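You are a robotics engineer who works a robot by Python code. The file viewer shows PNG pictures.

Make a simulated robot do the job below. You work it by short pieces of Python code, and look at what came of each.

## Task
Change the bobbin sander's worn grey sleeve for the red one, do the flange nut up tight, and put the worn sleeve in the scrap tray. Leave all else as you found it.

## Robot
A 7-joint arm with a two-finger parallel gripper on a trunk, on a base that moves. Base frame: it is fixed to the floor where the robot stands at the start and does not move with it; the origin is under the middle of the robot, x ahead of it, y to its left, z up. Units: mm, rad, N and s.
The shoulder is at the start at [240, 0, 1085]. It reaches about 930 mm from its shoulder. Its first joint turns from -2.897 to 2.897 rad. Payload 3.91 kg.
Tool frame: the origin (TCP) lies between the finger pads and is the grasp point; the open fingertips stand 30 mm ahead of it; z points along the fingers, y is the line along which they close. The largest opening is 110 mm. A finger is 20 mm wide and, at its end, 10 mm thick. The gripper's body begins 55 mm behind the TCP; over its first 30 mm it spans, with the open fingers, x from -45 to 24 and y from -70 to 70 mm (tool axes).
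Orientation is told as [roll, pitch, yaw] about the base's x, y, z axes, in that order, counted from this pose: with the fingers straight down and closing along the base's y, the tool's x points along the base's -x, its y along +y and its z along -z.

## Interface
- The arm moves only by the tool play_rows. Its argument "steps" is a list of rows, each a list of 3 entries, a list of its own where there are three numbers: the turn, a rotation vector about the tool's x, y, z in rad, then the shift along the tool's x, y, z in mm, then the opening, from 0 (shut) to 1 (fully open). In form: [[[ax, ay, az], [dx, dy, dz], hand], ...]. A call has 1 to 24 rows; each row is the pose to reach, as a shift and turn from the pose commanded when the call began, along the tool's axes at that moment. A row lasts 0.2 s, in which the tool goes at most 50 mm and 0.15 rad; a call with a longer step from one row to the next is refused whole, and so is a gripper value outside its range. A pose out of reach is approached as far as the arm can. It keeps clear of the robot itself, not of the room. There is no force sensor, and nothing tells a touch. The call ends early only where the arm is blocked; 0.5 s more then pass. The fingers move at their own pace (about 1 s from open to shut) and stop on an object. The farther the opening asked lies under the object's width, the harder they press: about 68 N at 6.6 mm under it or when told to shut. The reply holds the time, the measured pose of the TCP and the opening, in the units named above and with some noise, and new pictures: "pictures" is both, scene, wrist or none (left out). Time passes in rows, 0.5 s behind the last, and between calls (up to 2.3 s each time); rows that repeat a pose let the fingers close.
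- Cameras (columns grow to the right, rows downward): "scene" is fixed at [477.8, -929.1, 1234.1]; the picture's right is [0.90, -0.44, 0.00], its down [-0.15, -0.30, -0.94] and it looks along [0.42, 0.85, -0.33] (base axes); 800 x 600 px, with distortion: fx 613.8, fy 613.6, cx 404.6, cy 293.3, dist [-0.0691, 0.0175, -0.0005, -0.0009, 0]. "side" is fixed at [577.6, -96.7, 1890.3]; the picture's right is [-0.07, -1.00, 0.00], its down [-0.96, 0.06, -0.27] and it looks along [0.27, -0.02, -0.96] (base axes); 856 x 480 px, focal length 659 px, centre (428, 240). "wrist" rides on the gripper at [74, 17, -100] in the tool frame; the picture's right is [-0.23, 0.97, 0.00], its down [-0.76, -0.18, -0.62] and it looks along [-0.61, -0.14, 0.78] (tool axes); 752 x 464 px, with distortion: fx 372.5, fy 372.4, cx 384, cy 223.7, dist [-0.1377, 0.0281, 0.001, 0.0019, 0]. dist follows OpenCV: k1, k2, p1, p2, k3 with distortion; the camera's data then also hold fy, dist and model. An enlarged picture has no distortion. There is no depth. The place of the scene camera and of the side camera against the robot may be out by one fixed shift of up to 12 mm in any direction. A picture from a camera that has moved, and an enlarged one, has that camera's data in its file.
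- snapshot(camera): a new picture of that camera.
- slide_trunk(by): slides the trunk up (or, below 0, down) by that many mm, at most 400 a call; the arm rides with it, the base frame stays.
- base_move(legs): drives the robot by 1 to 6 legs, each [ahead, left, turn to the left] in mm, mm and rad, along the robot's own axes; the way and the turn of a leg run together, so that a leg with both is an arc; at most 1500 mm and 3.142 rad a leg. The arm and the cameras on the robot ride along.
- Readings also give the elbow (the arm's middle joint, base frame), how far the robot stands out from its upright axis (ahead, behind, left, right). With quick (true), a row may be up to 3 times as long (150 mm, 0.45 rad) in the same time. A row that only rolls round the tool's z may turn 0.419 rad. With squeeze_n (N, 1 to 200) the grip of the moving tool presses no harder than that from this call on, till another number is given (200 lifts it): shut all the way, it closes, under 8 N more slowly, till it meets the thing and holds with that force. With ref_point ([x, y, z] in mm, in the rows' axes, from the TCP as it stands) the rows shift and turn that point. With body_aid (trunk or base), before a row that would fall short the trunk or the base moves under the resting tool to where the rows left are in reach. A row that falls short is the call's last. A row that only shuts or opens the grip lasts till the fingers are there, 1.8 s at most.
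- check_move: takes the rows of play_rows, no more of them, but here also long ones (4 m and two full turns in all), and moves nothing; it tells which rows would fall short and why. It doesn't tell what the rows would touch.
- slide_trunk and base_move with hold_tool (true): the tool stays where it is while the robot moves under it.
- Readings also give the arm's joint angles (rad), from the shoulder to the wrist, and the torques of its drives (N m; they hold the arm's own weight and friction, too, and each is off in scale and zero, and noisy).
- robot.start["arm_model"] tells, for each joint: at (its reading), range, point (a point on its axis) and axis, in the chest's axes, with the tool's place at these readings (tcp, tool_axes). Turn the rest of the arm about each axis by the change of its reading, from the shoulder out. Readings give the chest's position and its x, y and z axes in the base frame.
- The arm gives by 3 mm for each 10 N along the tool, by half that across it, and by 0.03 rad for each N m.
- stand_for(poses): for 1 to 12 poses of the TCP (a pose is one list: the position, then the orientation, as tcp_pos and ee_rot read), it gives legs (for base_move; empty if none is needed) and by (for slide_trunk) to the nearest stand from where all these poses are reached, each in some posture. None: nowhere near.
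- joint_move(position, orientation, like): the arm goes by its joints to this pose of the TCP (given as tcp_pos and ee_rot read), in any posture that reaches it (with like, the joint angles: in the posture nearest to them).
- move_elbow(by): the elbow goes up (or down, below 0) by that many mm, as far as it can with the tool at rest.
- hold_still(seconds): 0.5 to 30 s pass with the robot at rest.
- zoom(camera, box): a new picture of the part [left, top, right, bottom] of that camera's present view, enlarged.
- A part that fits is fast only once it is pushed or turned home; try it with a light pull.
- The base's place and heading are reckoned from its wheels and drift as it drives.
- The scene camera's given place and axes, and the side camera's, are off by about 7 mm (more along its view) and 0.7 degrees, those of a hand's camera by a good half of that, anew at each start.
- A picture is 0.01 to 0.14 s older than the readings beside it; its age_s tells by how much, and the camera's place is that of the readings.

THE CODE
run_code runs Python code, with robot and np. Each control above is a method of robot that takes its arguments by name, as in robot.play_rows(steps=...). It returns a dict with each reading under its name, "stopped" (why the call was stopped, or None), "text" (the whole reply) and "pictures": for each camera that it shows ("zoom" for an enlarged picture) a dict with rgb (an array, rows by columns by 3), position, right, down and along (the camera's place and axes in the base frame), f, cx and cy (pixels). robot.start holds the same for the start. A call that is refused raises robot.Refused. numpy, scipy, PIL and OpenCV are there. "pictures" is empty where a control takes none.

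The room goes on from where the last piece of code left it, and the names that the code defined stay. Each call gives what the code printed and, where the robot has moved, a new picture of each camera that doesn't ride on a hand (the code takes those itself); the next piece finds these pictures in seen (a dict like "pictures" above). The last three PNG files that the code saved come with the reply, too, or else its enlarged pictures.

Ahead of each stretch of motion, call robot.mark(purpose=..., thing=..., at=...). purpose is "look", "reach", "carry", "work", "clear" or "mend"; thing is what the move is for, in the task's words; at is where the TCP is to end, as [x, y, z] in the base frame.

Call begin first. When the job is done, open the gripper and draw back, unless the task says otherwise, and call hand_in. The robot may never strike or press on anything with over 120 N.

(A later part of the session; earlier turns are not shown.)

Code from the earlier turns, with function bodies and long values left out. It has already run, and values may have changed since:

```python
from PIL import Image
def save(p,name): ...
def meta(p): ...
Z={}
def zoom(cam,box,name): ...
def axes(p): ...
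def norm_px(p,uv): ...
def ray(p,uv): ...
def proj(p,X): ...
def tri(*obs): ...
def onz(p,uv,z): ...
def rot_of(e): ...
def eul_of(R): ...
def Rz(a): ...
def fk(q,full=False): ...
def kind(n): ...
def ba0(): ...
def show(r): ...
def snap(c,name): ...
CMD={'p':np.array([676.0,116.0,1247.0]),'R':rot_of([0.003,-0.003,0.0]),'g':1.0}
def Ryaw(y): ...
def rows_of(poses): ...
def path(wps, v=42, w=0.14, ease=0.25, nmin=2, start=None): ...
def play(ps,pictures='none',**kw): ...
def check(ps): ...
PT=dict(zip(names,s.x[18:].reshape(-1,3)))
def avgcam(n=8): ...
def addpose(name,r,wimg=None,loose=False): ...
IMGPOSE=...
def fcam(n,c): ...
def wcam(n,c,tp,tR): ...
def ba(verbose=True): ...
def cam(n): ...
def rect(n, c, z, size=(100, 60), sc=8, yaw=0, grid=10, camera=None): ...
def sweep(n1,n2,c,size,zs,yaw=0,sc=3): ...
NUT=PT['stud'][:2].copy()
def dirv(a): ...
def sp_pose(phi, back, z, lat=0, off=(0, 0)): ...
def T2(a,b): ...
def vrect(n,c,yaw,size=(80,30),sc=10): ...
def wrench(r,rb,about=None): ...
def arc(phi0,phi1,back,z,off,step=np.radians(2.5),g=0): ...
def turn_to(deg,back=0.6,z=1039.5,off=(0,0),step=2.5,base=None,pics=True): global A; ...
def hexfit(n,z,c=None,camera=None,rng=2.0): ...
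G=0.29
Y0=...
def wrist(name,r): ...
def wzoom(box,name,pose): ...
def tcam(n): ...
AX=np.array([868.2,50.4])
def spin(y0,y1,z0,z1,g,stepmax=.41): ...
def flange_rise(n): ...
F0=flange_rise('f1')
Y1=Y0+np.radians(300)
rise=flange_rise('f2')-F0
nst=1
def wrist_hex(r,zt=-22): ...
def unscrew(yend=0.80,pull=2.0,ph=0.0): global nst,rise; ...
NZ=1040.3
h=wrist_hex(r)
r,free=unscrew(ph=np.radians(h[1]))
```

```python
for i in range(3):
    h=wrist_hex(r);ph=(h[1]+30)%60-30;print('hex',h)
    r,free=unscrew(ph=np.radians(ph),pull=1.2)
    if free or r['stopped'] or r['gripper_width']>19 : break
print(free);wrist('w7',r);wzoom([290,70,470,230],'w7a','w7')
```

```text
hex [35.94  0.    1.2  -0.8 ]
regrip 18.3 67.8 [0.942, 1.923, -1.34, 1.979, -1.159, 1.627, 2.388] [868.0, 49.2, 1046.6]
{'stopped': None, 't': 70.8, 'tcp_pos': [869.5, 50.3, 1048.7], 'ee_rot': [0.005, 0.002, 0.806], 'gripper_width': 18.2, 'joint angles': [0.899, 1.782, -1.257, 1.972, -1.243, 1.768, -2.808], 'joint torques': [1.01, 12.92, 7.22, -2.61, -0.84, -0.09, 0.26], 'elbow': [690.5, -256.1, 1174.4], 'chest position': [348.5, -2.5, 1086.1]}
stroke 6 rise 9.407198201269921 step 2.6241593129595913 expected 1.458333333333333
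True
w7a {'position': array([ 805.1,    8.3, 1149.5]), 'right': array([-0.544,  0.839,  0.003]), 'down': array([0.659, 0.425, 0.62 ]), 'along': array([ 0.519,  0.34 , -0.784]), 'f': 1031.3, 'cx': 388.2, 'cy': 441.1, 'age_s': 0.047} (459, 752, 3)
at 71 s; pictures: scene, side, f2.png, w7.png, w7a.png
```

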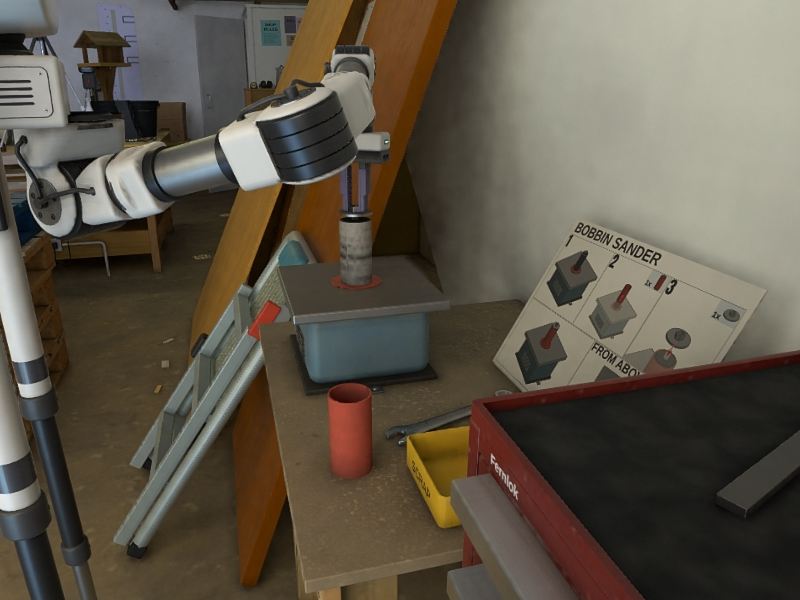

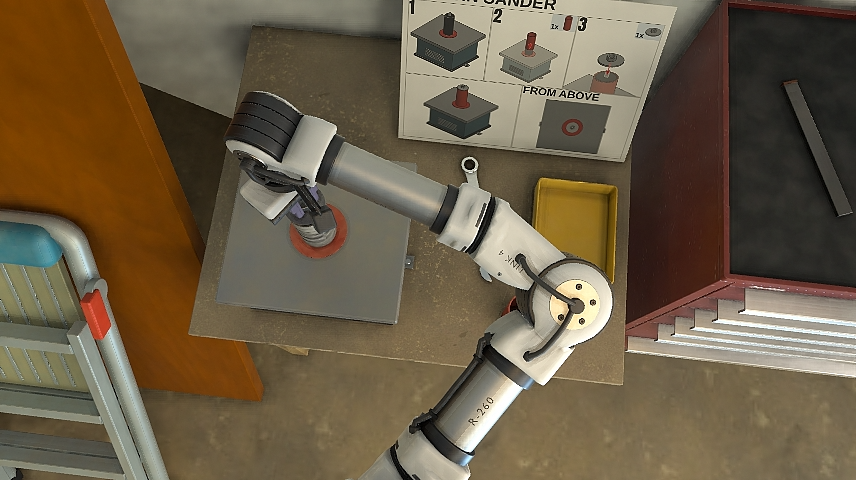

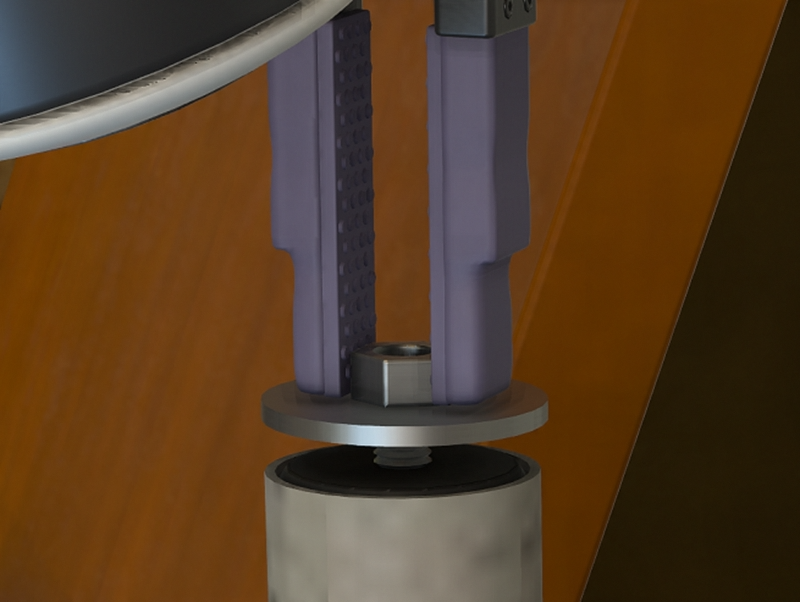

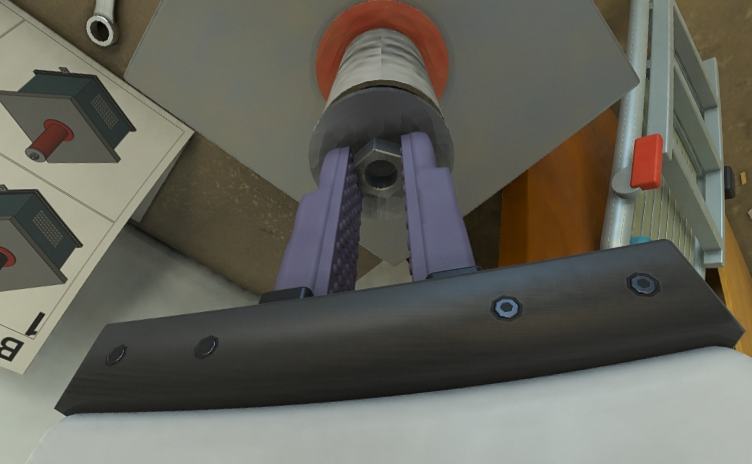

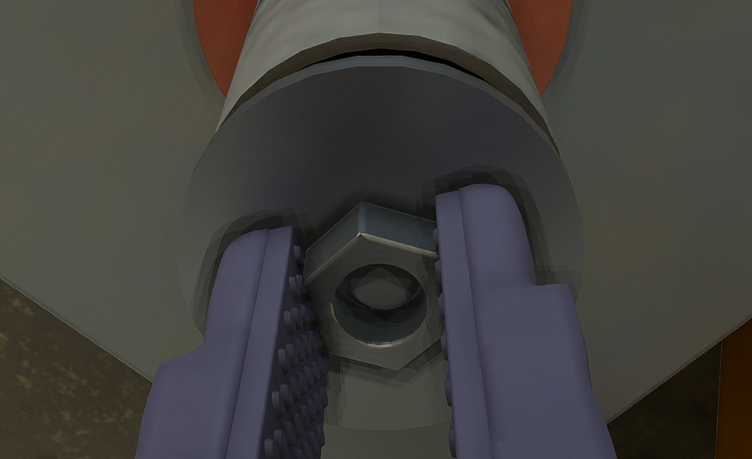

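```python
NP=np.array([768.,-18.]);yN=0.72
z0=CMD['p'][2];print(z0,F0+rise)
zN=z0-(F0-0.6+rise-888.0)+0.8;print(zN)
ps=path([(np.r_[AX,z0+16],.8,0),(np.r_[AX+[-30,-20],z0+26],.78,0),(np.r_[NP+[12,8],z0-10],yN,0),(np.r_[NP,zN+40],yN,0),(np.r_[NP,zN+10],yN,0)],v=28)+[(np.r_[NP,zN+3],yN,0),(np.r_[NP,zN],yN,0)]
for p in ps:print(p[0])
robot.mark(purpose='carry',thing='flange nut',at=[NP[0],NP[1],zN])
r=play(ps);show(r)
wrist('w8',r);wzoom([290,70,470,230],'w8a','w8');zoom('scene',[270,240,370,315],'g1')
```

```text
1049.7413722216436 1013.4988292403687
925.6425429812749
[ 868.2     50.4   1058.977]
[ 859.28    44.491 1072.116]
[ 837.613   30.001 1075.736]
[ 816.427   15.39  1070.442]
[ 796.958    1.788 1059.057]
[ 780.9     -9.391 1041.657]
[ 773.514  -14.338 1016.9  ]
[769.492 -17.012 990.973]
[768.    -18.    964.667]
[768.    -18.    944.878]
[768.    -18.    935.643]
[768.    -18.    928.643]
[768.    -18.    925.643]
{'stopped': None, 't': 73.7, 'tcp_pos': [767.0, -18.4, 924.9], 'ee_rot': [-0.002, 0.001, 0.72], 'gripper_width': 18.2, 'joint angles': [1.253, 1.581, -1.429, 2.41, -1.459, 1.658, -2.702], 'joint torques': [0.35, 10.5, 6.53, -0.88, -0.05, -0.11, 0.21], 'elbow': [591.0, -335.1, 1094.4], 'chest position': [348.4, -2.6, 1086.5]}
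w8a {'position': array([ 701.1,  -54.7, 1026.3]), 'right': array([-0.472,  0.881, -0.002]), 'down': array([0.689, 0.371, 0.623]), 'along': array([ 0.55 ,  0.293, -0.782]), 'f': 1031.3, 'cx': 388.2, 'cy': 441.1, 'age_s': 0.047} (459, 752, 3)
g1 {'position': array([ 477.8, -929.1, 1234.1]), 'right': array([ 0.896, -0.444,  0.   ]), 'down': array([-0.146, -0.295, -0.944]), 'along': array([ 0.42 ,  0.846, -0.329]), 'f': 4889.4, 'cx': 1075.7, 'cy': 426.9, 'age_s': 0.038} (602, 800, 3)
at 74 s; pictures: scene, side, w8.png, w8a.png, g1.png
```

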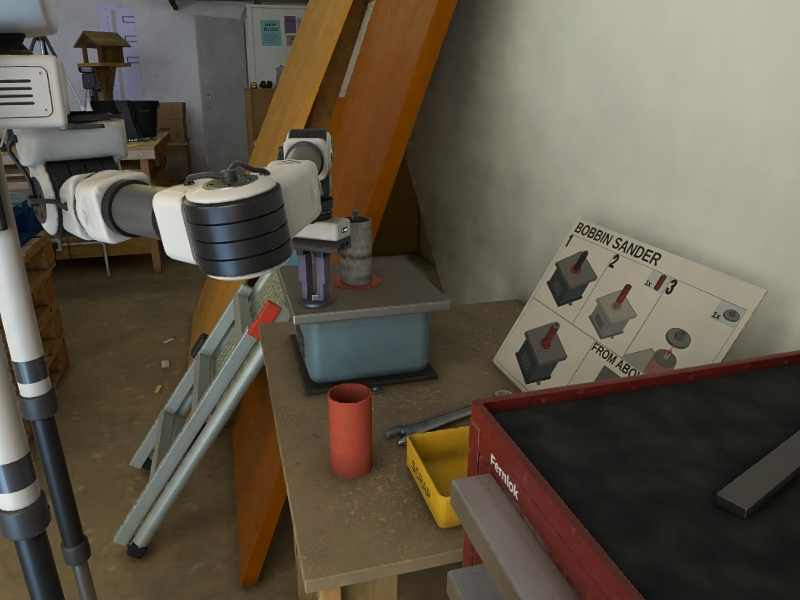

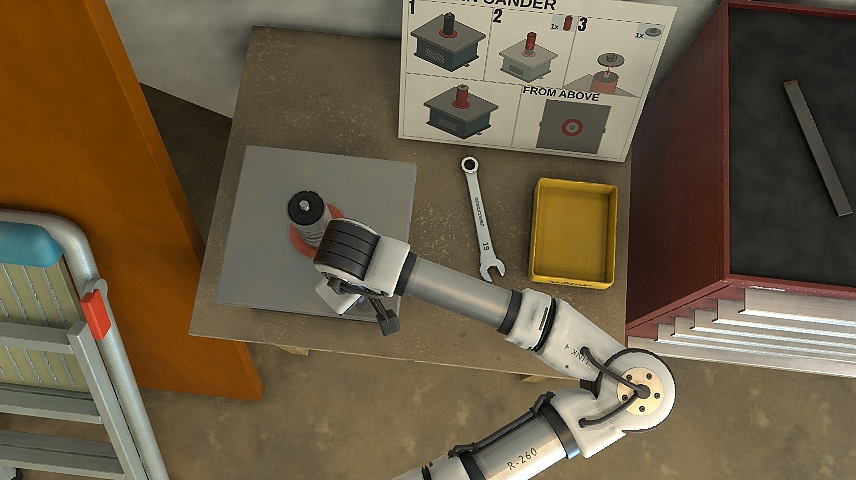

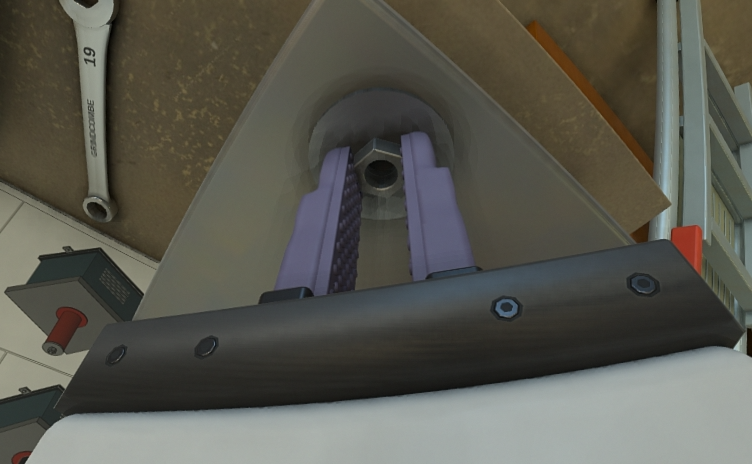

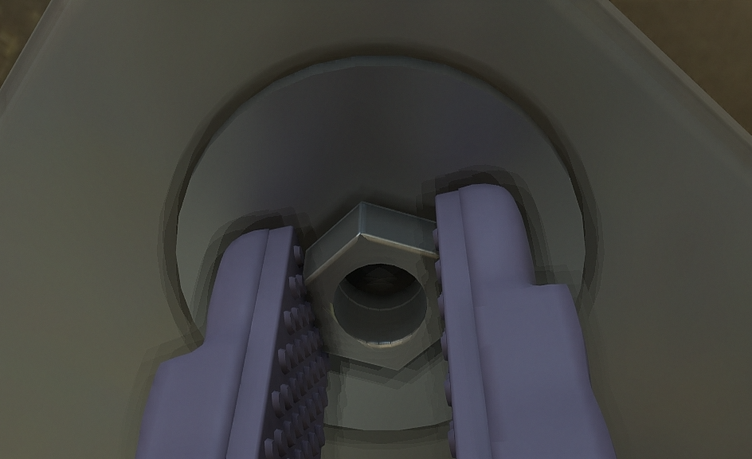

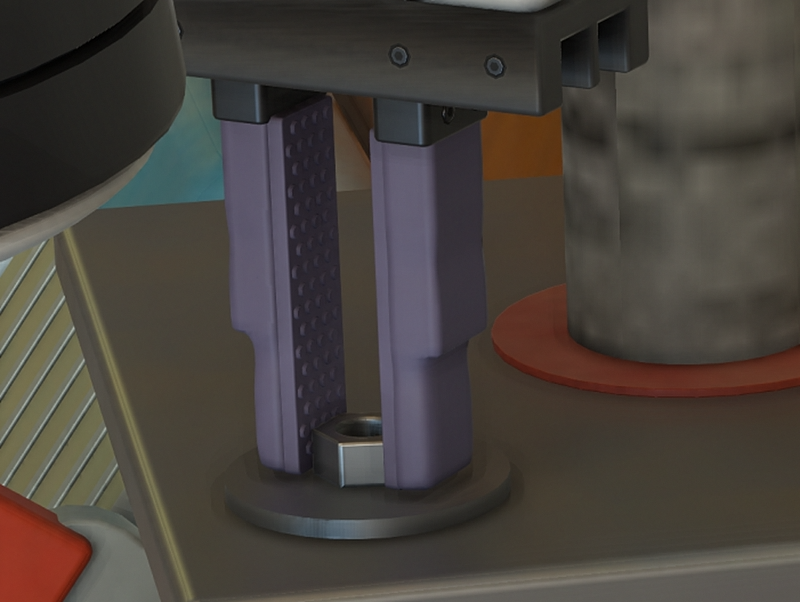

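```python
zoom('side',[250,160,393,240],'h1');zoom('scene',[325,195,385,240],'h2')
a=rect('h1',NUT,1002.5,(70,70),7);b=rect('a2',PT['redtop'],PT['redtop'][2],(70,70),7)
Image.fromarray(np.hstack([a,b])).save('r1.png')
print([onz(cam('a2'),uv,784.7) for uv in((403,79),(590,98),(580,334),(383,314))])
print(hexfit('w8a',-22,(0,0),tcam('w8a')))
print(T2(('w8a',(360,235)),('g1',(326,430))) )
```

```text
h1 {'position': array([ 577.5,  -96.7, 1890.3]), 'right': array([-0.067, -0.998,  0.   ]), 'down': array([-0.961,  0.064, -0.271]), 'along': array([ 0.27 , -0.018, -0.963]), 'f': 3947.1, 'cx': 1065.5, 'cy': 479.4, 'age_s': 0.042} (480, 856, 3)
h2 {'position': array([ 477.8, -929.1, 1234.1]), 'right': array([ 0.896, -0.444,  0.   ]), 'down': array([-0.146, -0.295, -0.944]), 'along': array([ 0.42 ,  0.846, -0.329]), 'f': 8153.6, 'cx': 1060.1, 'cy': 1309.6, 'age_s': 0.038} (602, 800, 3)
[array([ 970.194, -326.753,  784.7  ]), array([ 946.315, -462.44 ,  784.7  ]), array([ 771.32 , -430.151,  784.7  ]), array([ 794.927, -292.833,  784.7  ])]
[36.611  0.     0.6   -0.6  ]
(array([757.48 , -26.189, 907.187]), [0.1, 0.1])
at 74 s; pictures: h1.png, h2.png, r1.png
```

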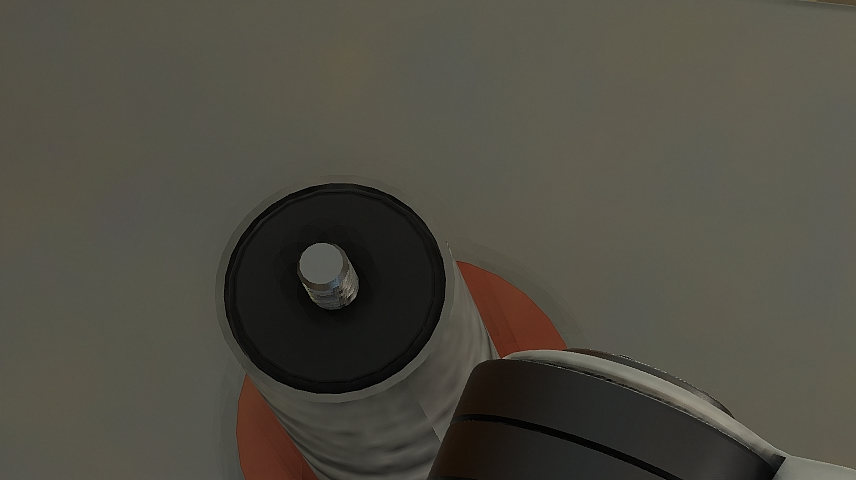

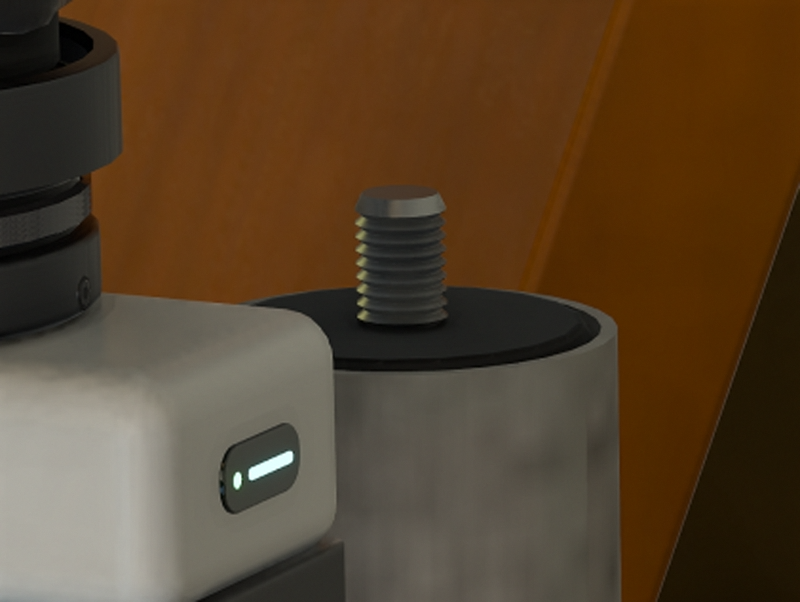

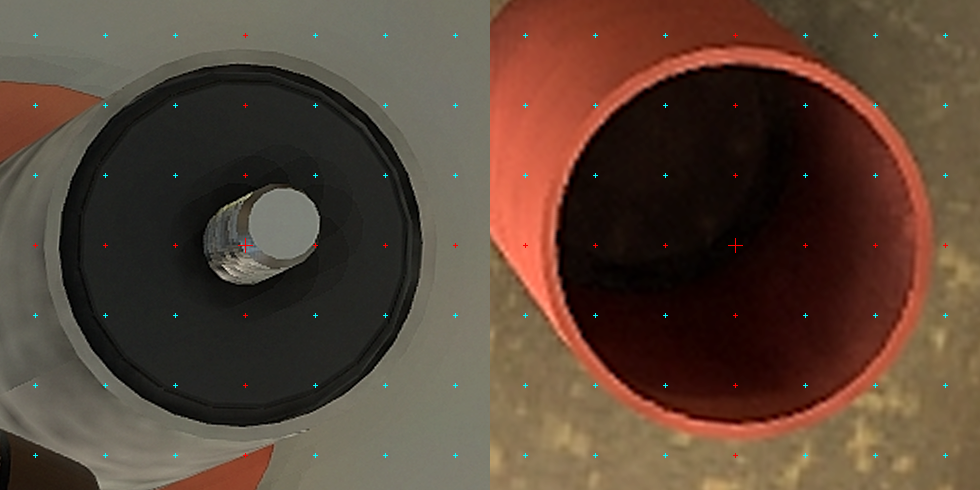

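```python
def z_on_cyl(n,uv,c,rad):
    o,d=ray(cam(n),uv);t=(np.linalg.norm(np.array(c)-o[:2])-rad)/np.linalg.norm(d[:2]);return (o+t*d)
print(z_on_cyl('g1',(370,539),(767.3,-18.2),28.6),z_on_cyl('g1',(370,519),(767.3,-18.2),28.6))
print(z_on_cyl('b4',(403,369),NUT,28.6),z_on_cyl('b4',(403,336),NUT,28.6), z_on_cyl('z3',(381,546),NUT,27.8), z_on_cyl('z3',(381,569),NUT,44))
print(onz(cam('g1'),(228,497),890),onz(cam('g1'),(511,480),890))
```

```text
[759.257 -45.657 889.973] [759.43  -45.713 894.208]
[ 857.356   23.841 1003.682] [ 857.445   23.805 1007.947] [857.475  24.656 891.467] [851.268   9.691 889.49 ]
[741.249  -9.637 890.   ] [796.626 -25.243 890.   ]
at 74 s; pictures: none, as the robot has not moved
```

```python
zN2=zN-1.1
robot.mark(purpose='carry',thing='flange nut',at=[NP[0],NP[1],zN2])
r=play([(np.r_[NP,zN2],yN,0)])
robot.mark(purpose='clear',thing='flange nut',at=[NP[0],NP[1],zN2])
r=play([(np.r_[NP,zN2],yN,G)]);show(r)
YS=-0.45;GS=0.72;ZS=986.
ps=path([(np.r_[NP,985],0.6,.4),(np.r_[NP+[22,15],1062],0.25,.6),(np.r_[AX+[-22,-15],1075],-.2,GS),(np.r_[AX,1050],YS,GS),(np.r_[AX,ZS],YS,GS)],v=36)
for p in ps:print(p)
check(ps)
robot.mark(purpose='reach',thing='worn grey sleeve',at=[AX[0],AX[1],ZS])
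r=play(ps);show(r);wrist('w9',r)
zoom('side',[290,250,410,317],'h3');zoom('scene',[295,165,415,315],'h4')
```

```text
{'stopped': None, 't': 74.8, 'tcp_pos': [768.9, -17.9, 922.4], 'ee_rot': [-0.003, 0.0, 0.719], 'gripper_width': 32.4, 'joint angles': [1.253, 1.58, -1.433, 2.41, -1.464, 1.658, -2.704], 'joint torques': [0.7, 10.21, 5.93, -0.71, 0.0, -0.09, 0.2], 'elbow': [593.3, -333.7, 1096.1], 'chest position': [348.4, -2.6, 1086.5]}
(array([768.   , -18.   , 936.129]), np.float64(0.7047034198212292), np.float64(0.30861267690020283))
(array([768.   , -18.   , 960.958]), np.float64(0.6593724487545998), np.float64(0.35204247612183426))
(array([768.38 , -17.741, 994.048]), np.float64(0.5736756286335888), np.float64(0.41958568163123244))
(array([ 773.972,  -13.929, 1026.396]), np.float64(0.46119963688899884), np.float64(0.4934477831619533))
(array([ 783.323,   -7.554, 1052.966]), np.float64(0.33256828856556575), np.float64(0.5641396580788497))
(array([ 794.289,   -0.072, 1064.344]), np.float64(0.20382686610500697), np.float64(0.6172603180895182))
(array([ 810.043,   10.693, 1069.814]), np.float64(0.07508530465215262), np.float64(0.6644310395890803))
(array([ 828.115,   23.047, 1073.464]), np.float64(-0.053656256800596505), np.float64(0.7020386191123008))
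(array([ 844.353,   34.139, 1074.977]), np.float64(-0.18239781825321508), np.float64(0.7197078236761301))
(array([ 856.48 ,   42.411, 1070.572]), np.float64(-0.3111395771197006), np.float64(0.72))
(array([ 867.357,   49.825, 1055.396]), np.float64(-0.4396862238998759), np.float64(0.72))
(array([ 868.2  ,   50.4  , 1022.416]), np.float64(-0.45), np.float64(0.72))
(array([868.2  ,  50.4  , 997.587]), np.float64(-0.45), np.float64(0.72))
(array([868.2,  50.4, 986. ]), np.float64(-0.45), np.float64(0.72))
every row is in reach
{'stopped': None, 't': 78.2, 'tcp_pos': [868.1, 50.3, 985.4], 'ee_rot': [0.001, -0.001, -0.452], 'gripper_width': 79.6, 'joint angles': [0.937, 1.854, -1.452, 2.044, -1.267, 1.543, -1.574], 'joint torques': [0.85, 11.87, 7.23, -2.01, 0.04, -0.12, 0.17], 'elbow': [679.2, -259.4, 1186.2], 'chest position': [348.1, -1.7, 1084.4]}
h3 {'position': array([ 577.5,  -96.7, 1890.3]), 'right': array([-0.067, -0.998,  0.   ]), 'down': array([-0.961,  0.064, -0.271]), 'along': array([ 0.27 , -0.018, -0.963]), 'f': 4703.7, 'cx': 984.4, 'cy': -70.3, 'age_s': 0.042} (480, 856, 3)
h4 {'position': array([ 477.8, -929.1, 1234.1]), 'right': array([ 0.896, -0.444,  0.   ]), 'down': array([-0.146, -0.295, -0.944]), 'along': array([ 0.42 ,  0.846, -0.329]), 'f': 2450.5, 'cx': 598.7, 'cy': 514.7, 'age_s': 0.038} (602, 800, 3)
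at 78 s; pictures: scene, side, w9.png, h3.png, h4.png
```

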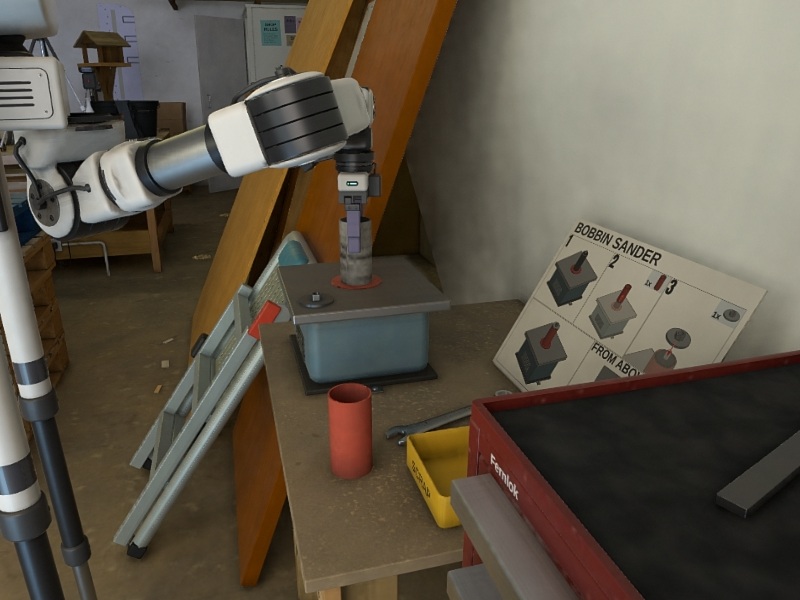

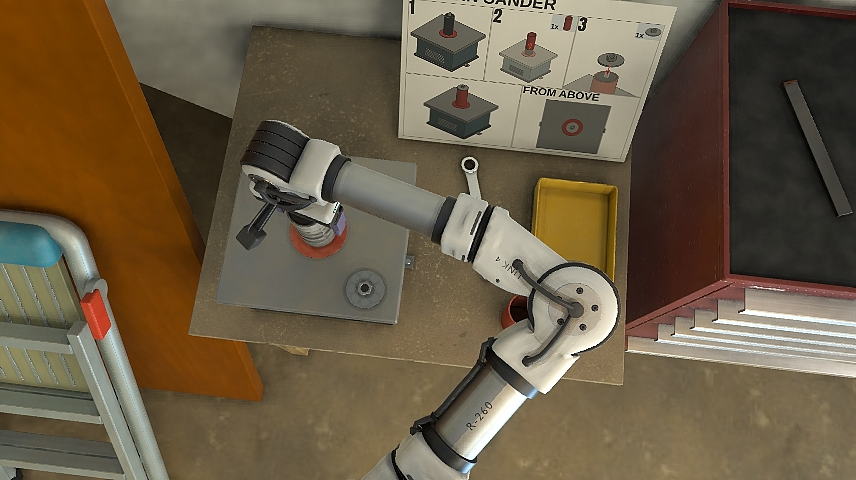

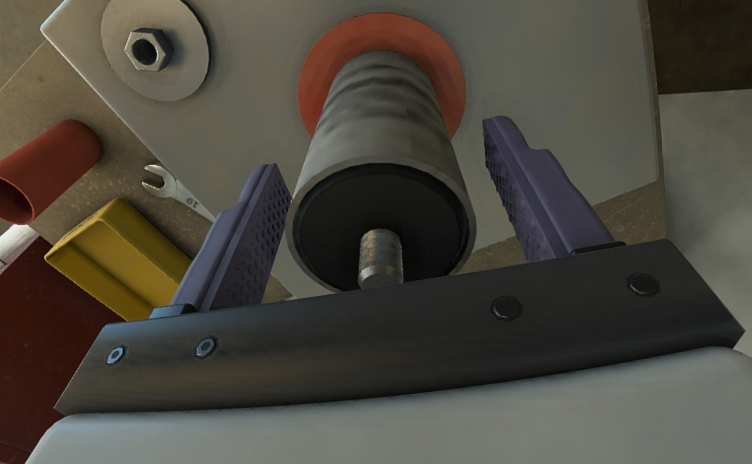

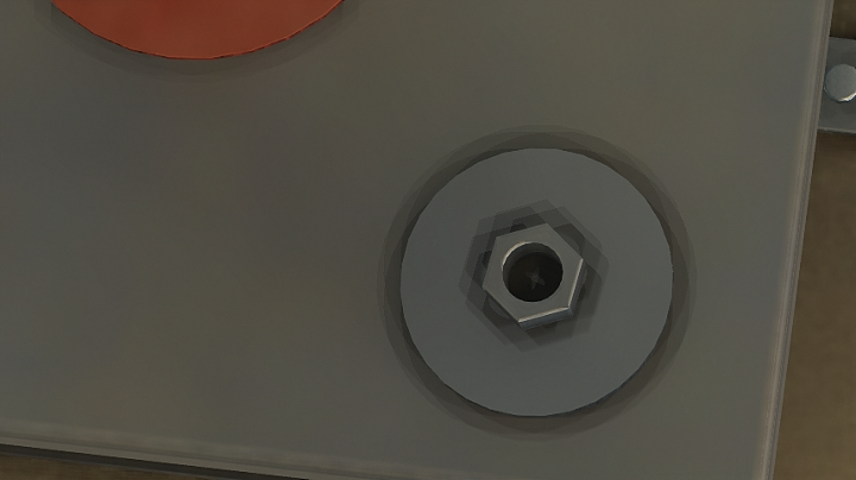

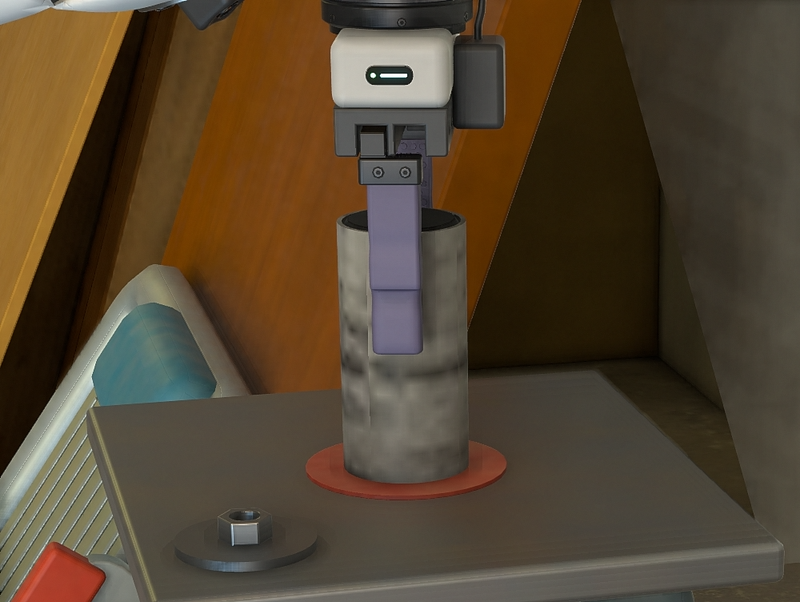

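```python
robot.mark(purpose='reach',thing='worn grey sleeve',at=[AX[0],AX[1],ZS])
rb=play([(np.r_[AX,ZS],YS,0)],squeeze_n=30);show(rb)
wrist('w10',rb);wzoom([260,30,500,300],'w10a','w10')
robot.mark(purpose='work',thing='worn grey sleeve',at=[AX[0],AX[1],ZS+14])
r=play(path([(np.r_[AX,ZS+14],YS,0)],v=6));show(r);print(wrench(r,rb))
zoom('scene',[295,165,415,315],'h4')
```

```text
{'stopped': None, 't': 80.2, 'tcp_pos': [868.2, 50.3, 985.4], 'ee_rot': [0.001, -0.001, -0.452], 'gripper_width': 55.1, 'joint angles': [0.937, 1.854, -1.45, 2.044, -1.267, 1.545, -1.574], 'joint torques': [0.41, 12.19, 6.95, -2.29, 0.02, -0.1, 0.21], 'elbow': [679.2, -259.4, 1186.2], 'chest position': [348.1, -1.7, 1084.4]}
w10a {'position': array([ 808.7,   96.9, 1087.8]), 'right': array([0.626, 0.78 , 0.002]), 'down': array([ 0.608, -0.49 ,  0.625]), 'along': array([ 0.488, -0.39 , -0.781]), 'f': 602.8, 'cx': 383.8, 'cy': 332.5, 'age_s': 0.046} (459, 752, 3)
{'stopped': None, 't': 81.3, 'tcp_pos': [868.6, 49.4, 1000.0], 'ee_rot': [0.001, -0.001, -0.452], 'gripper_width': 55.0, 'joint angles': [0.939, 1.869, -1.424, 2.032, -1.241, 1.562, -1.58], 'joint torques': [0.32, 12.35, 6.92, -2.42, 0.04, -0.04, 0.18], 'elbow': [677.0, -259.7, 1193.2], 'chest position': [348.1, -1.6, 1084.4]}
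(array([ 0.162, -0.087,  0.471, -0.022,  0.072,  0.03 ]), np.float64(0.029785849177967533))
h4 {'position': array([ 477.8, -929.1, 1234.1]), 'right': array([ 0.896, -0.444,  0.   ]), 'down': array([-0.146, -0.295, -0.944]), 'along': array([ 0.42 ,  0.846, -0.329]), 'f': 2450.5, 'cx': 598.7, 'cy': 514.7, 'age_s': 0.037} (602, 800, 3)
at 81 s; pictures: scene, side, w10.png, w10a.png, h4.png
```

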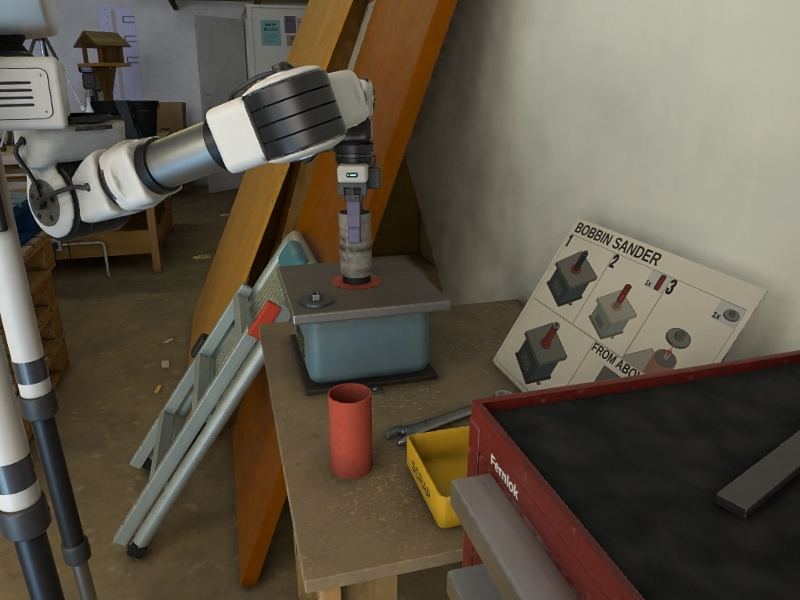

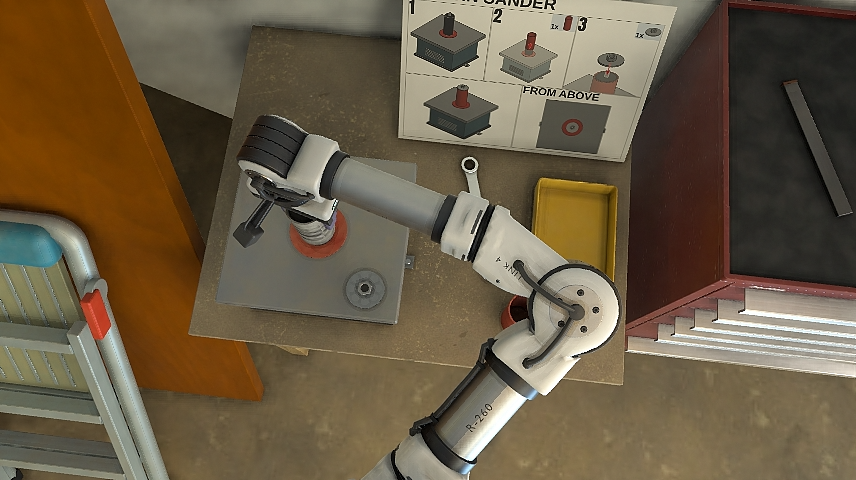

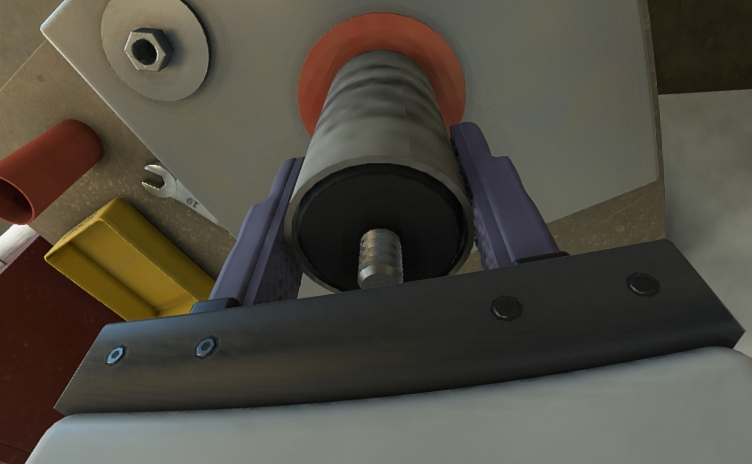

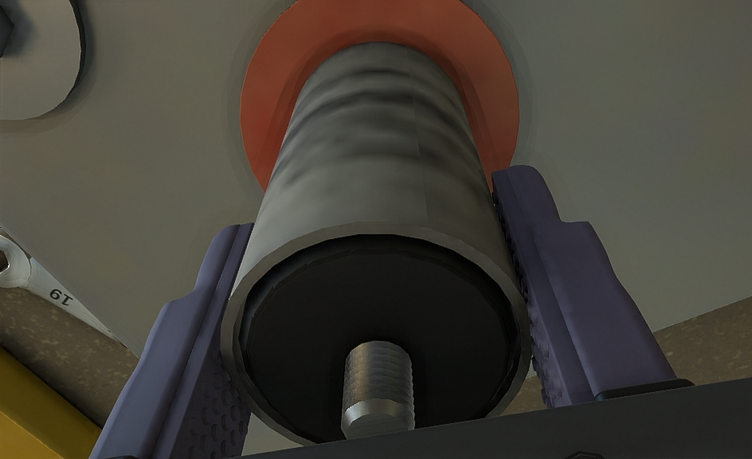

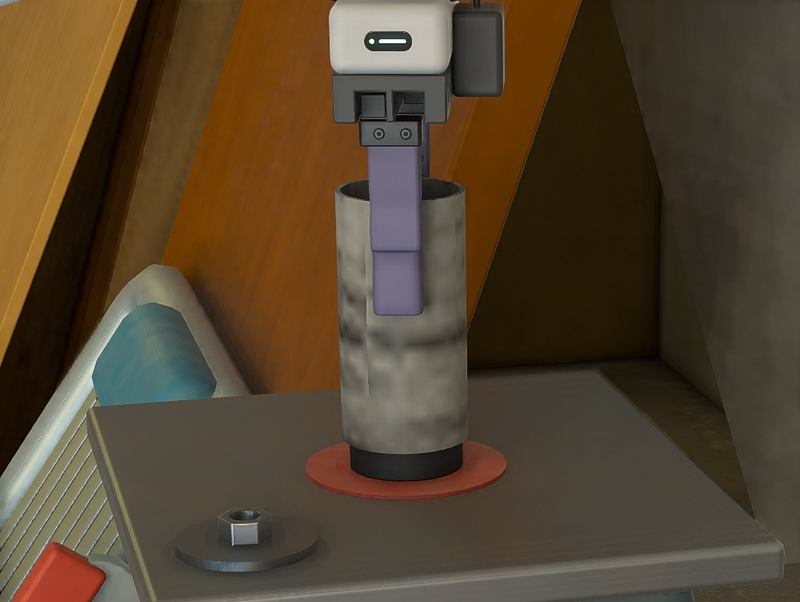

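```python
TR=np.array([872.,-378.]);YT=-0.7
ps=[(np.r_[AX,z],YS,0) for z in(1012,1034,1062,1090,1114)]
ps+=path([(np.r_[AX+[0,-6],1134],YS,0),([868,-70,1138],YS-.05,0),([870,-240,1060],-.6,0),([872,-362,950],YT,0),(np.r_[TR,890],YT,0),(np.r_[TR,848],YT,0)],v=42,start=ps[-1])
ps+=[(np.r_[TR,840],YT,0)]
for p in ps:print(p[0])
check(ps)
robot.mark(purpose='carry',thing='worn grey sleeve',at=[TR[0],TR[1],837])
r=play(ps);show(r);wrist('w11',r);wzoom([260,0,520,200],'w11a','w11');zoom('side',[500,160,680,300],'h5')
```

```text
[ 868.2   50.4 1012. ]
[ 868.2   50.4 1034. ]
[ 868.2   50.4 1062. ]
[ 868.2   50.4 1090. ]
[ 868.2   50.4 1114. ]
[ 868.2     47.755 1127.474]
[ 868.163   22.649 1136.161]
[ 868.074  -16.57  1137.501]
[ 868.008  -55.81  1137.965]
[ 868.07   -94.887 1135.492]
[ 868.394 -132.238 1123.693]
[ 868.866 -167.277 1106.077]
[ 869.393 -200.712 1085.549]
[ 869.908 -233.575 1064.107]
[ 870.424 -266.582 1042.889]
[ 871.013 -298.68  1020.331]
[ 871.568 -328.607  994.989]
[ 871.949 -353.838  965.046]
[ 872.    -370.145  929.454]
[ 872.    -377.991  891.167]
[ 872.    -378.     861.735]
[ 872. -378.  848.]
[ 872. -378.  840.]
every row is in reach
{'stopped': None, 't': 86.4, 'tcp_pos': [872.4, -378.2, 837.4], 'ee_rot': [-0.005, 0.0, -0.696], 'gripper_width': 55.0, 'joint angles': [1.489, 1.531, -1.634, 1.529, -1.611, 1.51, -2.403], 'joint torques': [0.87, 17.03, 7.95, 0.13, 0.01, -0.08, 0.23], 'elbow': [516.3, -356.6, 1068.4], 'chest position': [348.1, -1.7, 1084.2]}
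w11a {'position': array([ 827.1, -318.2,  939.1]), 'right': array([ 0.8  ,  0.601, -0.004]), 'down': array([ 0.471, -0.623,  0.624]), 'along': array([ 0.372, -0.501, -0.781]), 'f': 787.7, 'cx': 363.2, 'cy': 508.9, 'age_s': 0.028} (459, 752, 3)
h5 {'position': array([ 577.5,  -96.7, 1890.3]), 'right': array([-0.067, -0.998,  0.   ]), 'down': array([-0.961,  0.064, -0.271]), 'along': array([ 0.27 , -0.018, -0.963]), 'f': 2260.8, 'cx': -127.4, 'cy': 274.3, 'age_s': 0.024} (480, 856, 3)
at 86 s; pictures: scene, side, w11.png, w11a.png, h5.png
```

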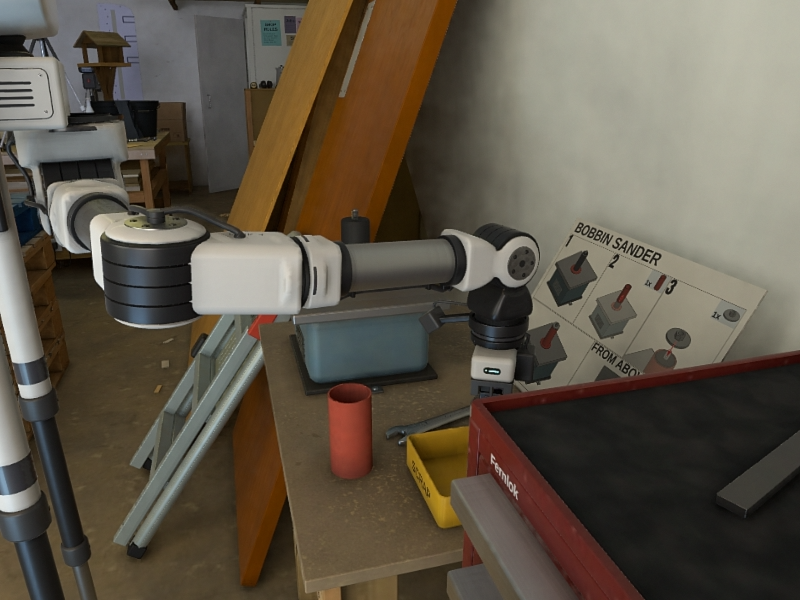

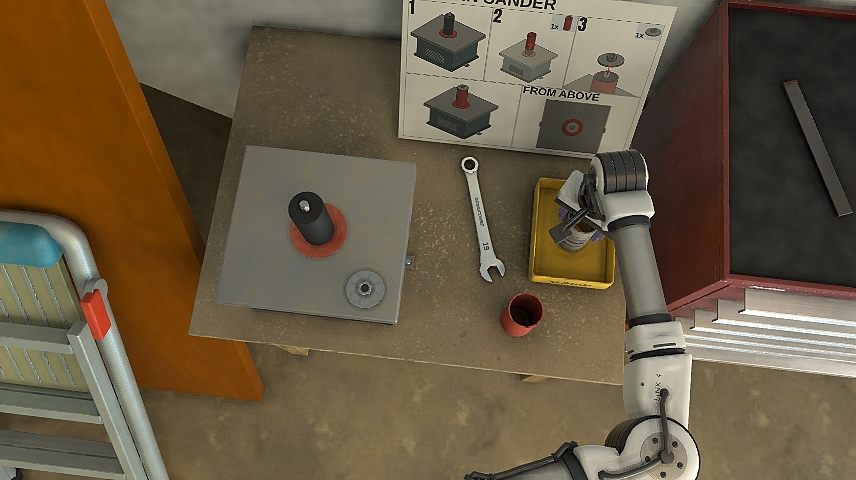

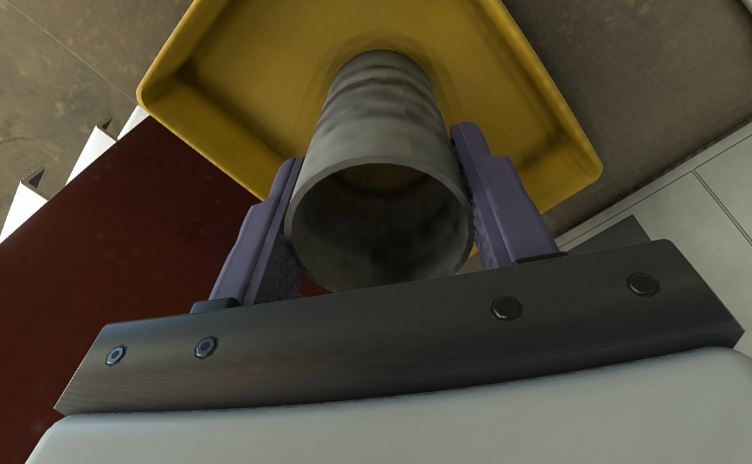

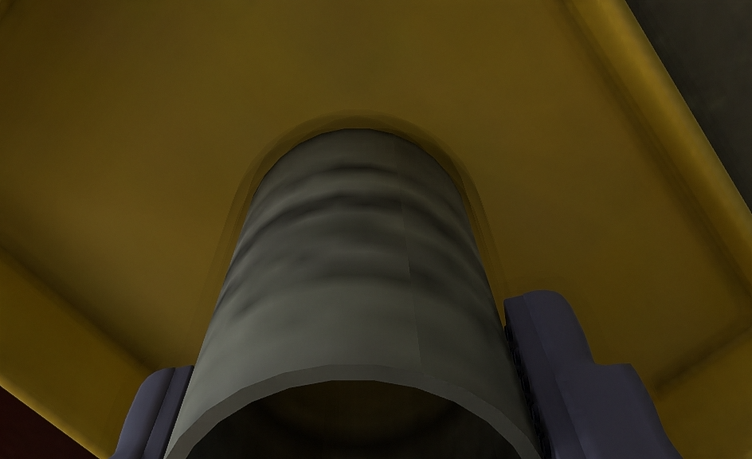

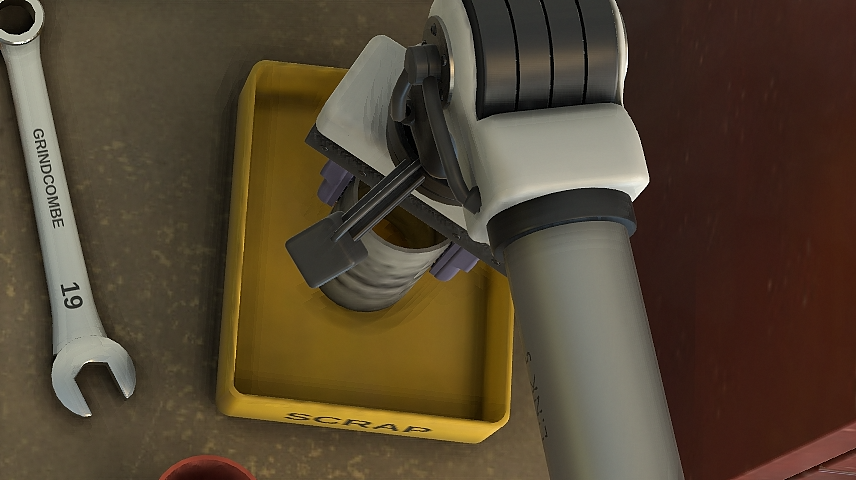

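```python
robot.mark(purpose='carry',thing='worn grey sleeve',at=[TR[0],TR[1],838.3])
r=play([(np.r_[TR,838.3],YT,0)]);show(r)
robot.mark(purpose='clear',thing='worn grey sleeve',at=[TR[0],TR[1],838.3])
r=play([(np.r_[TR,838.3],YT,GS)]);show(r)
RS=np.array([727.3,-266.5]);ZR=835.5
ps=path([(np.r_[TR,885],YT,GS),(np.r_[TR+[-20,15],912],YT+.03,GS),(np.r_[RS+[20,-15],915],YS-.03,GS),(np.r_[RS,890],YS,GS),(np.r_[RS,ZR],YS,GS)],v=36)
for p in ps:print(p[0])
check(ps)
robot.mark(purpose='reach',thing='red sleeve',at=[RS[0],RS[1],ZR])
r=play(ps);show(r);wrist('w12',r)
zt=1003.0-985.4
a=rect('w10',(0,0),zt,(80,80),6,0,10,tcam('w10'));b=rect('w12',(0,0),851.9-r['tcp_pos'][2],(80,80),6,0,10,tcam('w12'))
Image.fromarray(np.hstack([a,b])).save('r1.png')
```

```text
{'stopped': None, 't': 86.9, 'tcp_pos': [874.7, -377.8, 838.3], 'ee_rot': [-0.005, 0.0, -0.696], 'gripper_width': 55.0, 'joint angles': [1.485, 1.529, -1.634, 1.524, -1.611, 1.51, -2.405], 'joint torques': [0.21, 16.61, 7.76, -0.15, 0.1, -0.06, 0.21], 'elbow': [516.1, -358.7, 1066.8], 'chest position': [348.1, -1.7, 1084.3]}
{'stopped': None, 't': 87.7, 'tcp_pos': [872.9, -377.7, 837.2], 'ee_rot': [-0.005, 0.0, -0.696], 'gripper_width': 78.9, 'joint angles': [1.485, 1.529, -1.635, 1.524, -1.613, 1.508, -2.405], 'joint torques': [0.44, 16.72, 7.58, -0.2, 0.0, -0.08, 0.22], 'elbow': [514.4, -356.7, 1065.1], 'chest position': [348.0, -1.6, 1084.2]}
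[ 872.    -378.     850.111]
[ 872.    -378.     875.421]
[ 862.293 -370.749  905.232]
[ 836.987 -351.461  913.023]
[ 810.41  -330.694  914.105]
[ 783.871 -309.859  914.701]
[ 757.251 -289.121  914.976]
[ 733.11  -270.835  904.321]
[ 727.3   -266.5    872.621]
[ 727.3   -266.5    847.311]
[ 727.3 -266.5  835.5]
every row is in reach
{'stopped': None, 't': 90.3, 'tcp_pos': [728.0, -268.0, 834.7], 'ee_rot': [0.0, 0.0, -0.452], 'gripper_width': 78.9, 'joint angles': [1.859, 1.534, -1.681, 2.201, -1.665, 1.503, -2.344], 'joint torques': [0.92, 12.07, 6.96, -0.01, 0.1, -0.1, 0.15], 'elbow': [380.0, -355.6, 1069.5], 'chest position': [347.6, -1.2, 1083.1]}
at 90 s; pictures: scene, side, w12.png, r1.png
```

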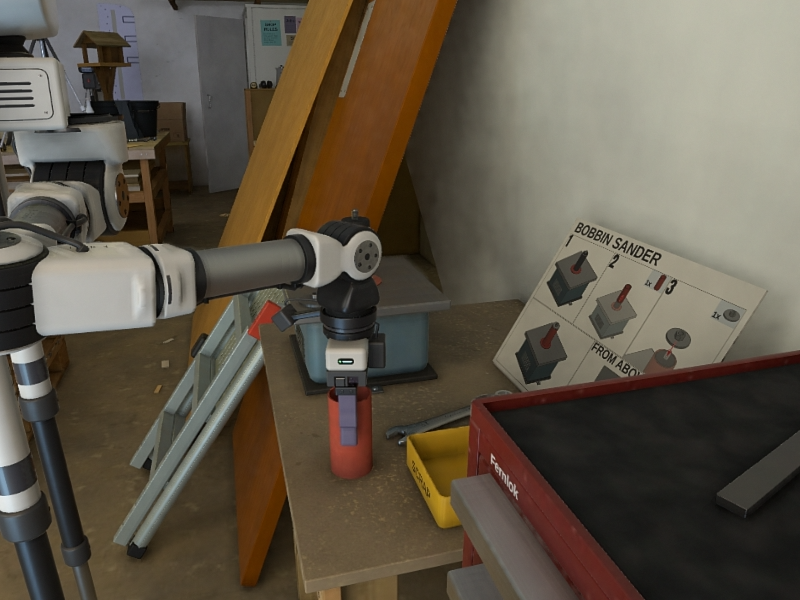

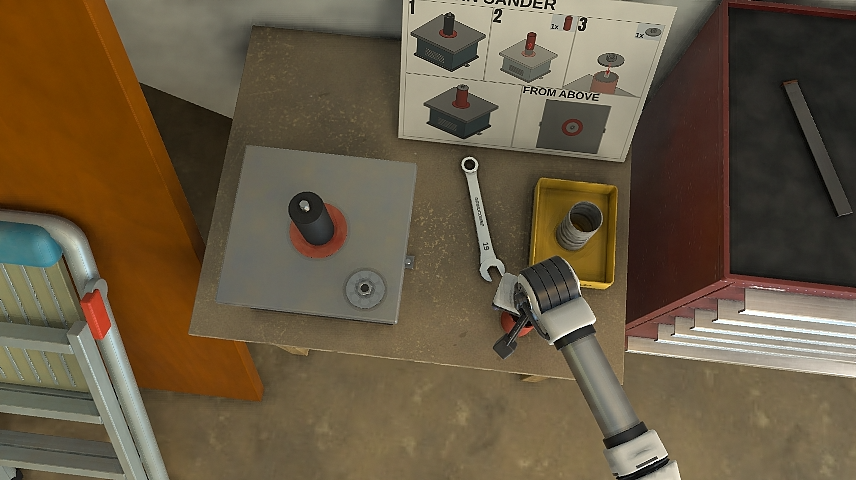

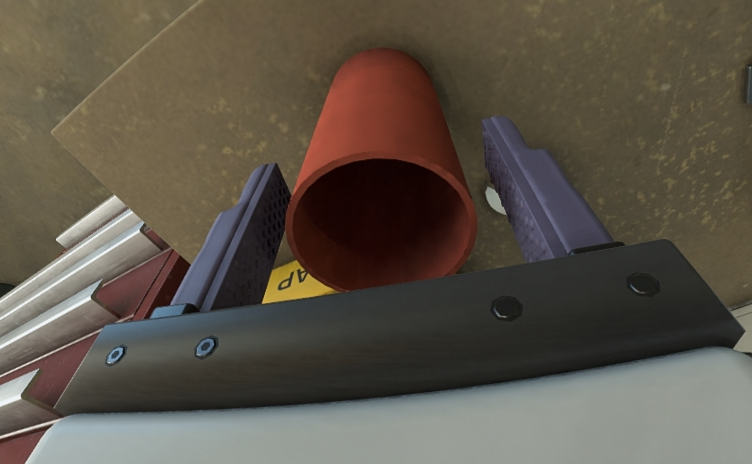

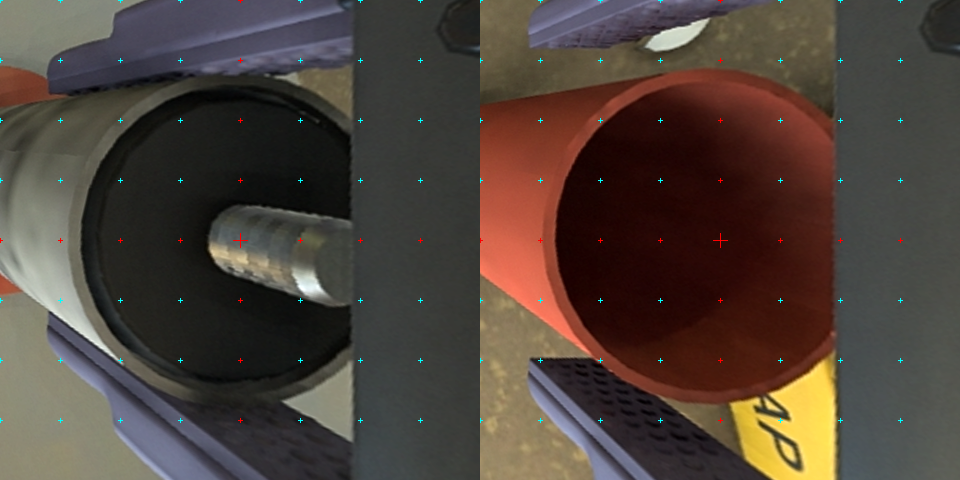

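```python
robot.mark(purpose='reach',thing='red sleeve',at=[RS[0],RS[1],ZR])
r=play([(np.r_[RS,ZR],YS,0)],squeeze_n=30);show(r);wrist('w13',r)
a=rect('w10',(0,0),zt,(80,80),6,0,10,tcam('w10'));b=rect('w13',(0,0),17.3,(80,80),6,0,10,tcam('w13'))
Image.fromarray(np.hstack([a,b])).save('r1.png')
AXR=AX+Rz(YS)[:2,:2]@np.array([1.0,0])
ps=path([(np.r_[RS,885],YS,0),([755,-215,1050],YS,0),([845,0,1138],YS,0),(np.r_[AXR,1130],YS,0),(np.r_[AXR,1105],YS,0)],v=42)
for p in ps:print(p[0])
check(ps)
robot.mark(purpose='carry',thing='red sleeve',at=[AXR[0],AXR[1],1105])
r=play(ps);show(r);wrist('w14',r);wzoom([300,10,470,130],'w14a','w14');zoom('scene',[320,190,390,242],'i1');zoom('side',[250,160,393,240],'i2')
```

```text
{'stopped': None, 't': 92.3, 'tcp_pos': [727.9, -268.1, 834.7], 'ee_rot': [0.0, 0.0, -0.452], 'gripper_width': 55.5, 'joint angles': [1.861, 1.534, -1.681, 2.203, -1.665, 1.503, -2.346], 'joint torques': [0.42, 12.05, 6.81, 0.12, 0.06, -0.09, 0.19], 'elbow': [380.0, -355.6, 1069.5], 'chest position': [347.6, -1.3, 1083.1]}
[ 727.3   -266.5    849.393]
[ 727.3   -266.5    879.163]
[ 728.777 -263.887  918.685]
[ 733.211 -255.943  957.294]
[ 739.735 -244.048  994.574]
[ 748.252 -228.1   1029.872]
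[ 759.549 -205.472 1060.233]
[ 772.388 -175.632 1082.946]
[ 785.707 -142.893 1100.966]
[ 799.456 -108.635 1115.524]
[ 813.71   -73.39  1126.893]
[ 828.621  -37.471 1134.75 ]
[ 844.435   -1.246 1137.996]
[ 861.48    34.481 1135.469]
[ 869.1     49.965 1118.894]
[ 869.1     49.965 1105.   ]
every row is in reach
{'stopped': None, 't': 96.0, 'tcp_pos': [870.0, 49.1, 1103.8], 'ee_rot': [0.0, 0.0, -0.454], 'gripper_width': 55.5, 'joint angles': [0.925, 1.958, -1.241, 1.888, -1.094, 1.738, -1.621], 'joint torques': [0.96, 12.18, 7.1, -3.06, 0.17, -0.13, 0.19], 'elbow': [674.3, -246.1, 1231.4], 'chest position': [348.7, 0.4, 1085.5]}
w14a {'position': array([ 812.9,   95.2, 1204.1]), 'right': array([ 0.63 ,  0.776, -0.001]), 'down': array([ 0.608, -0.493,  0.623]), 'along': array([ 0.483, -0.393, -0.782]), 'f': 1294.8, 'cx': 373.6, 'cy': 787.7, 'age_s': 0.027} (459, 752, 3)
i1 {'position': array([ 477.8, -929.1, 1234.1]), 'right': array([ 0.896, -0.444,  0.   ]), 'down': array([-0.146, -0.295, -0.944]), 'along': array([ 0.42 ,  0.846, -0.329]), 'f': 6995.9, 'cx': 966.4, 'cy': 1183.9, 'age_s': 0.052} (602, 800, 3)
i2 {'position': array([ 577.5,  -96.7, 1890.3]), 'right': array([-0.067, -0.998,  0.   ]), 'down': array([-0.961,  0.064, -0.271]), 'along': array([ 0.27 , -0.018, -0.963]), 'f': 3947.1, 'cx': 1065.5, 'cy': 479.4, 'age_s': 0.023} (480, 856, 3)
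at 96 s; pictures: scene, side, w14a.png, i1.png, i2.png
```

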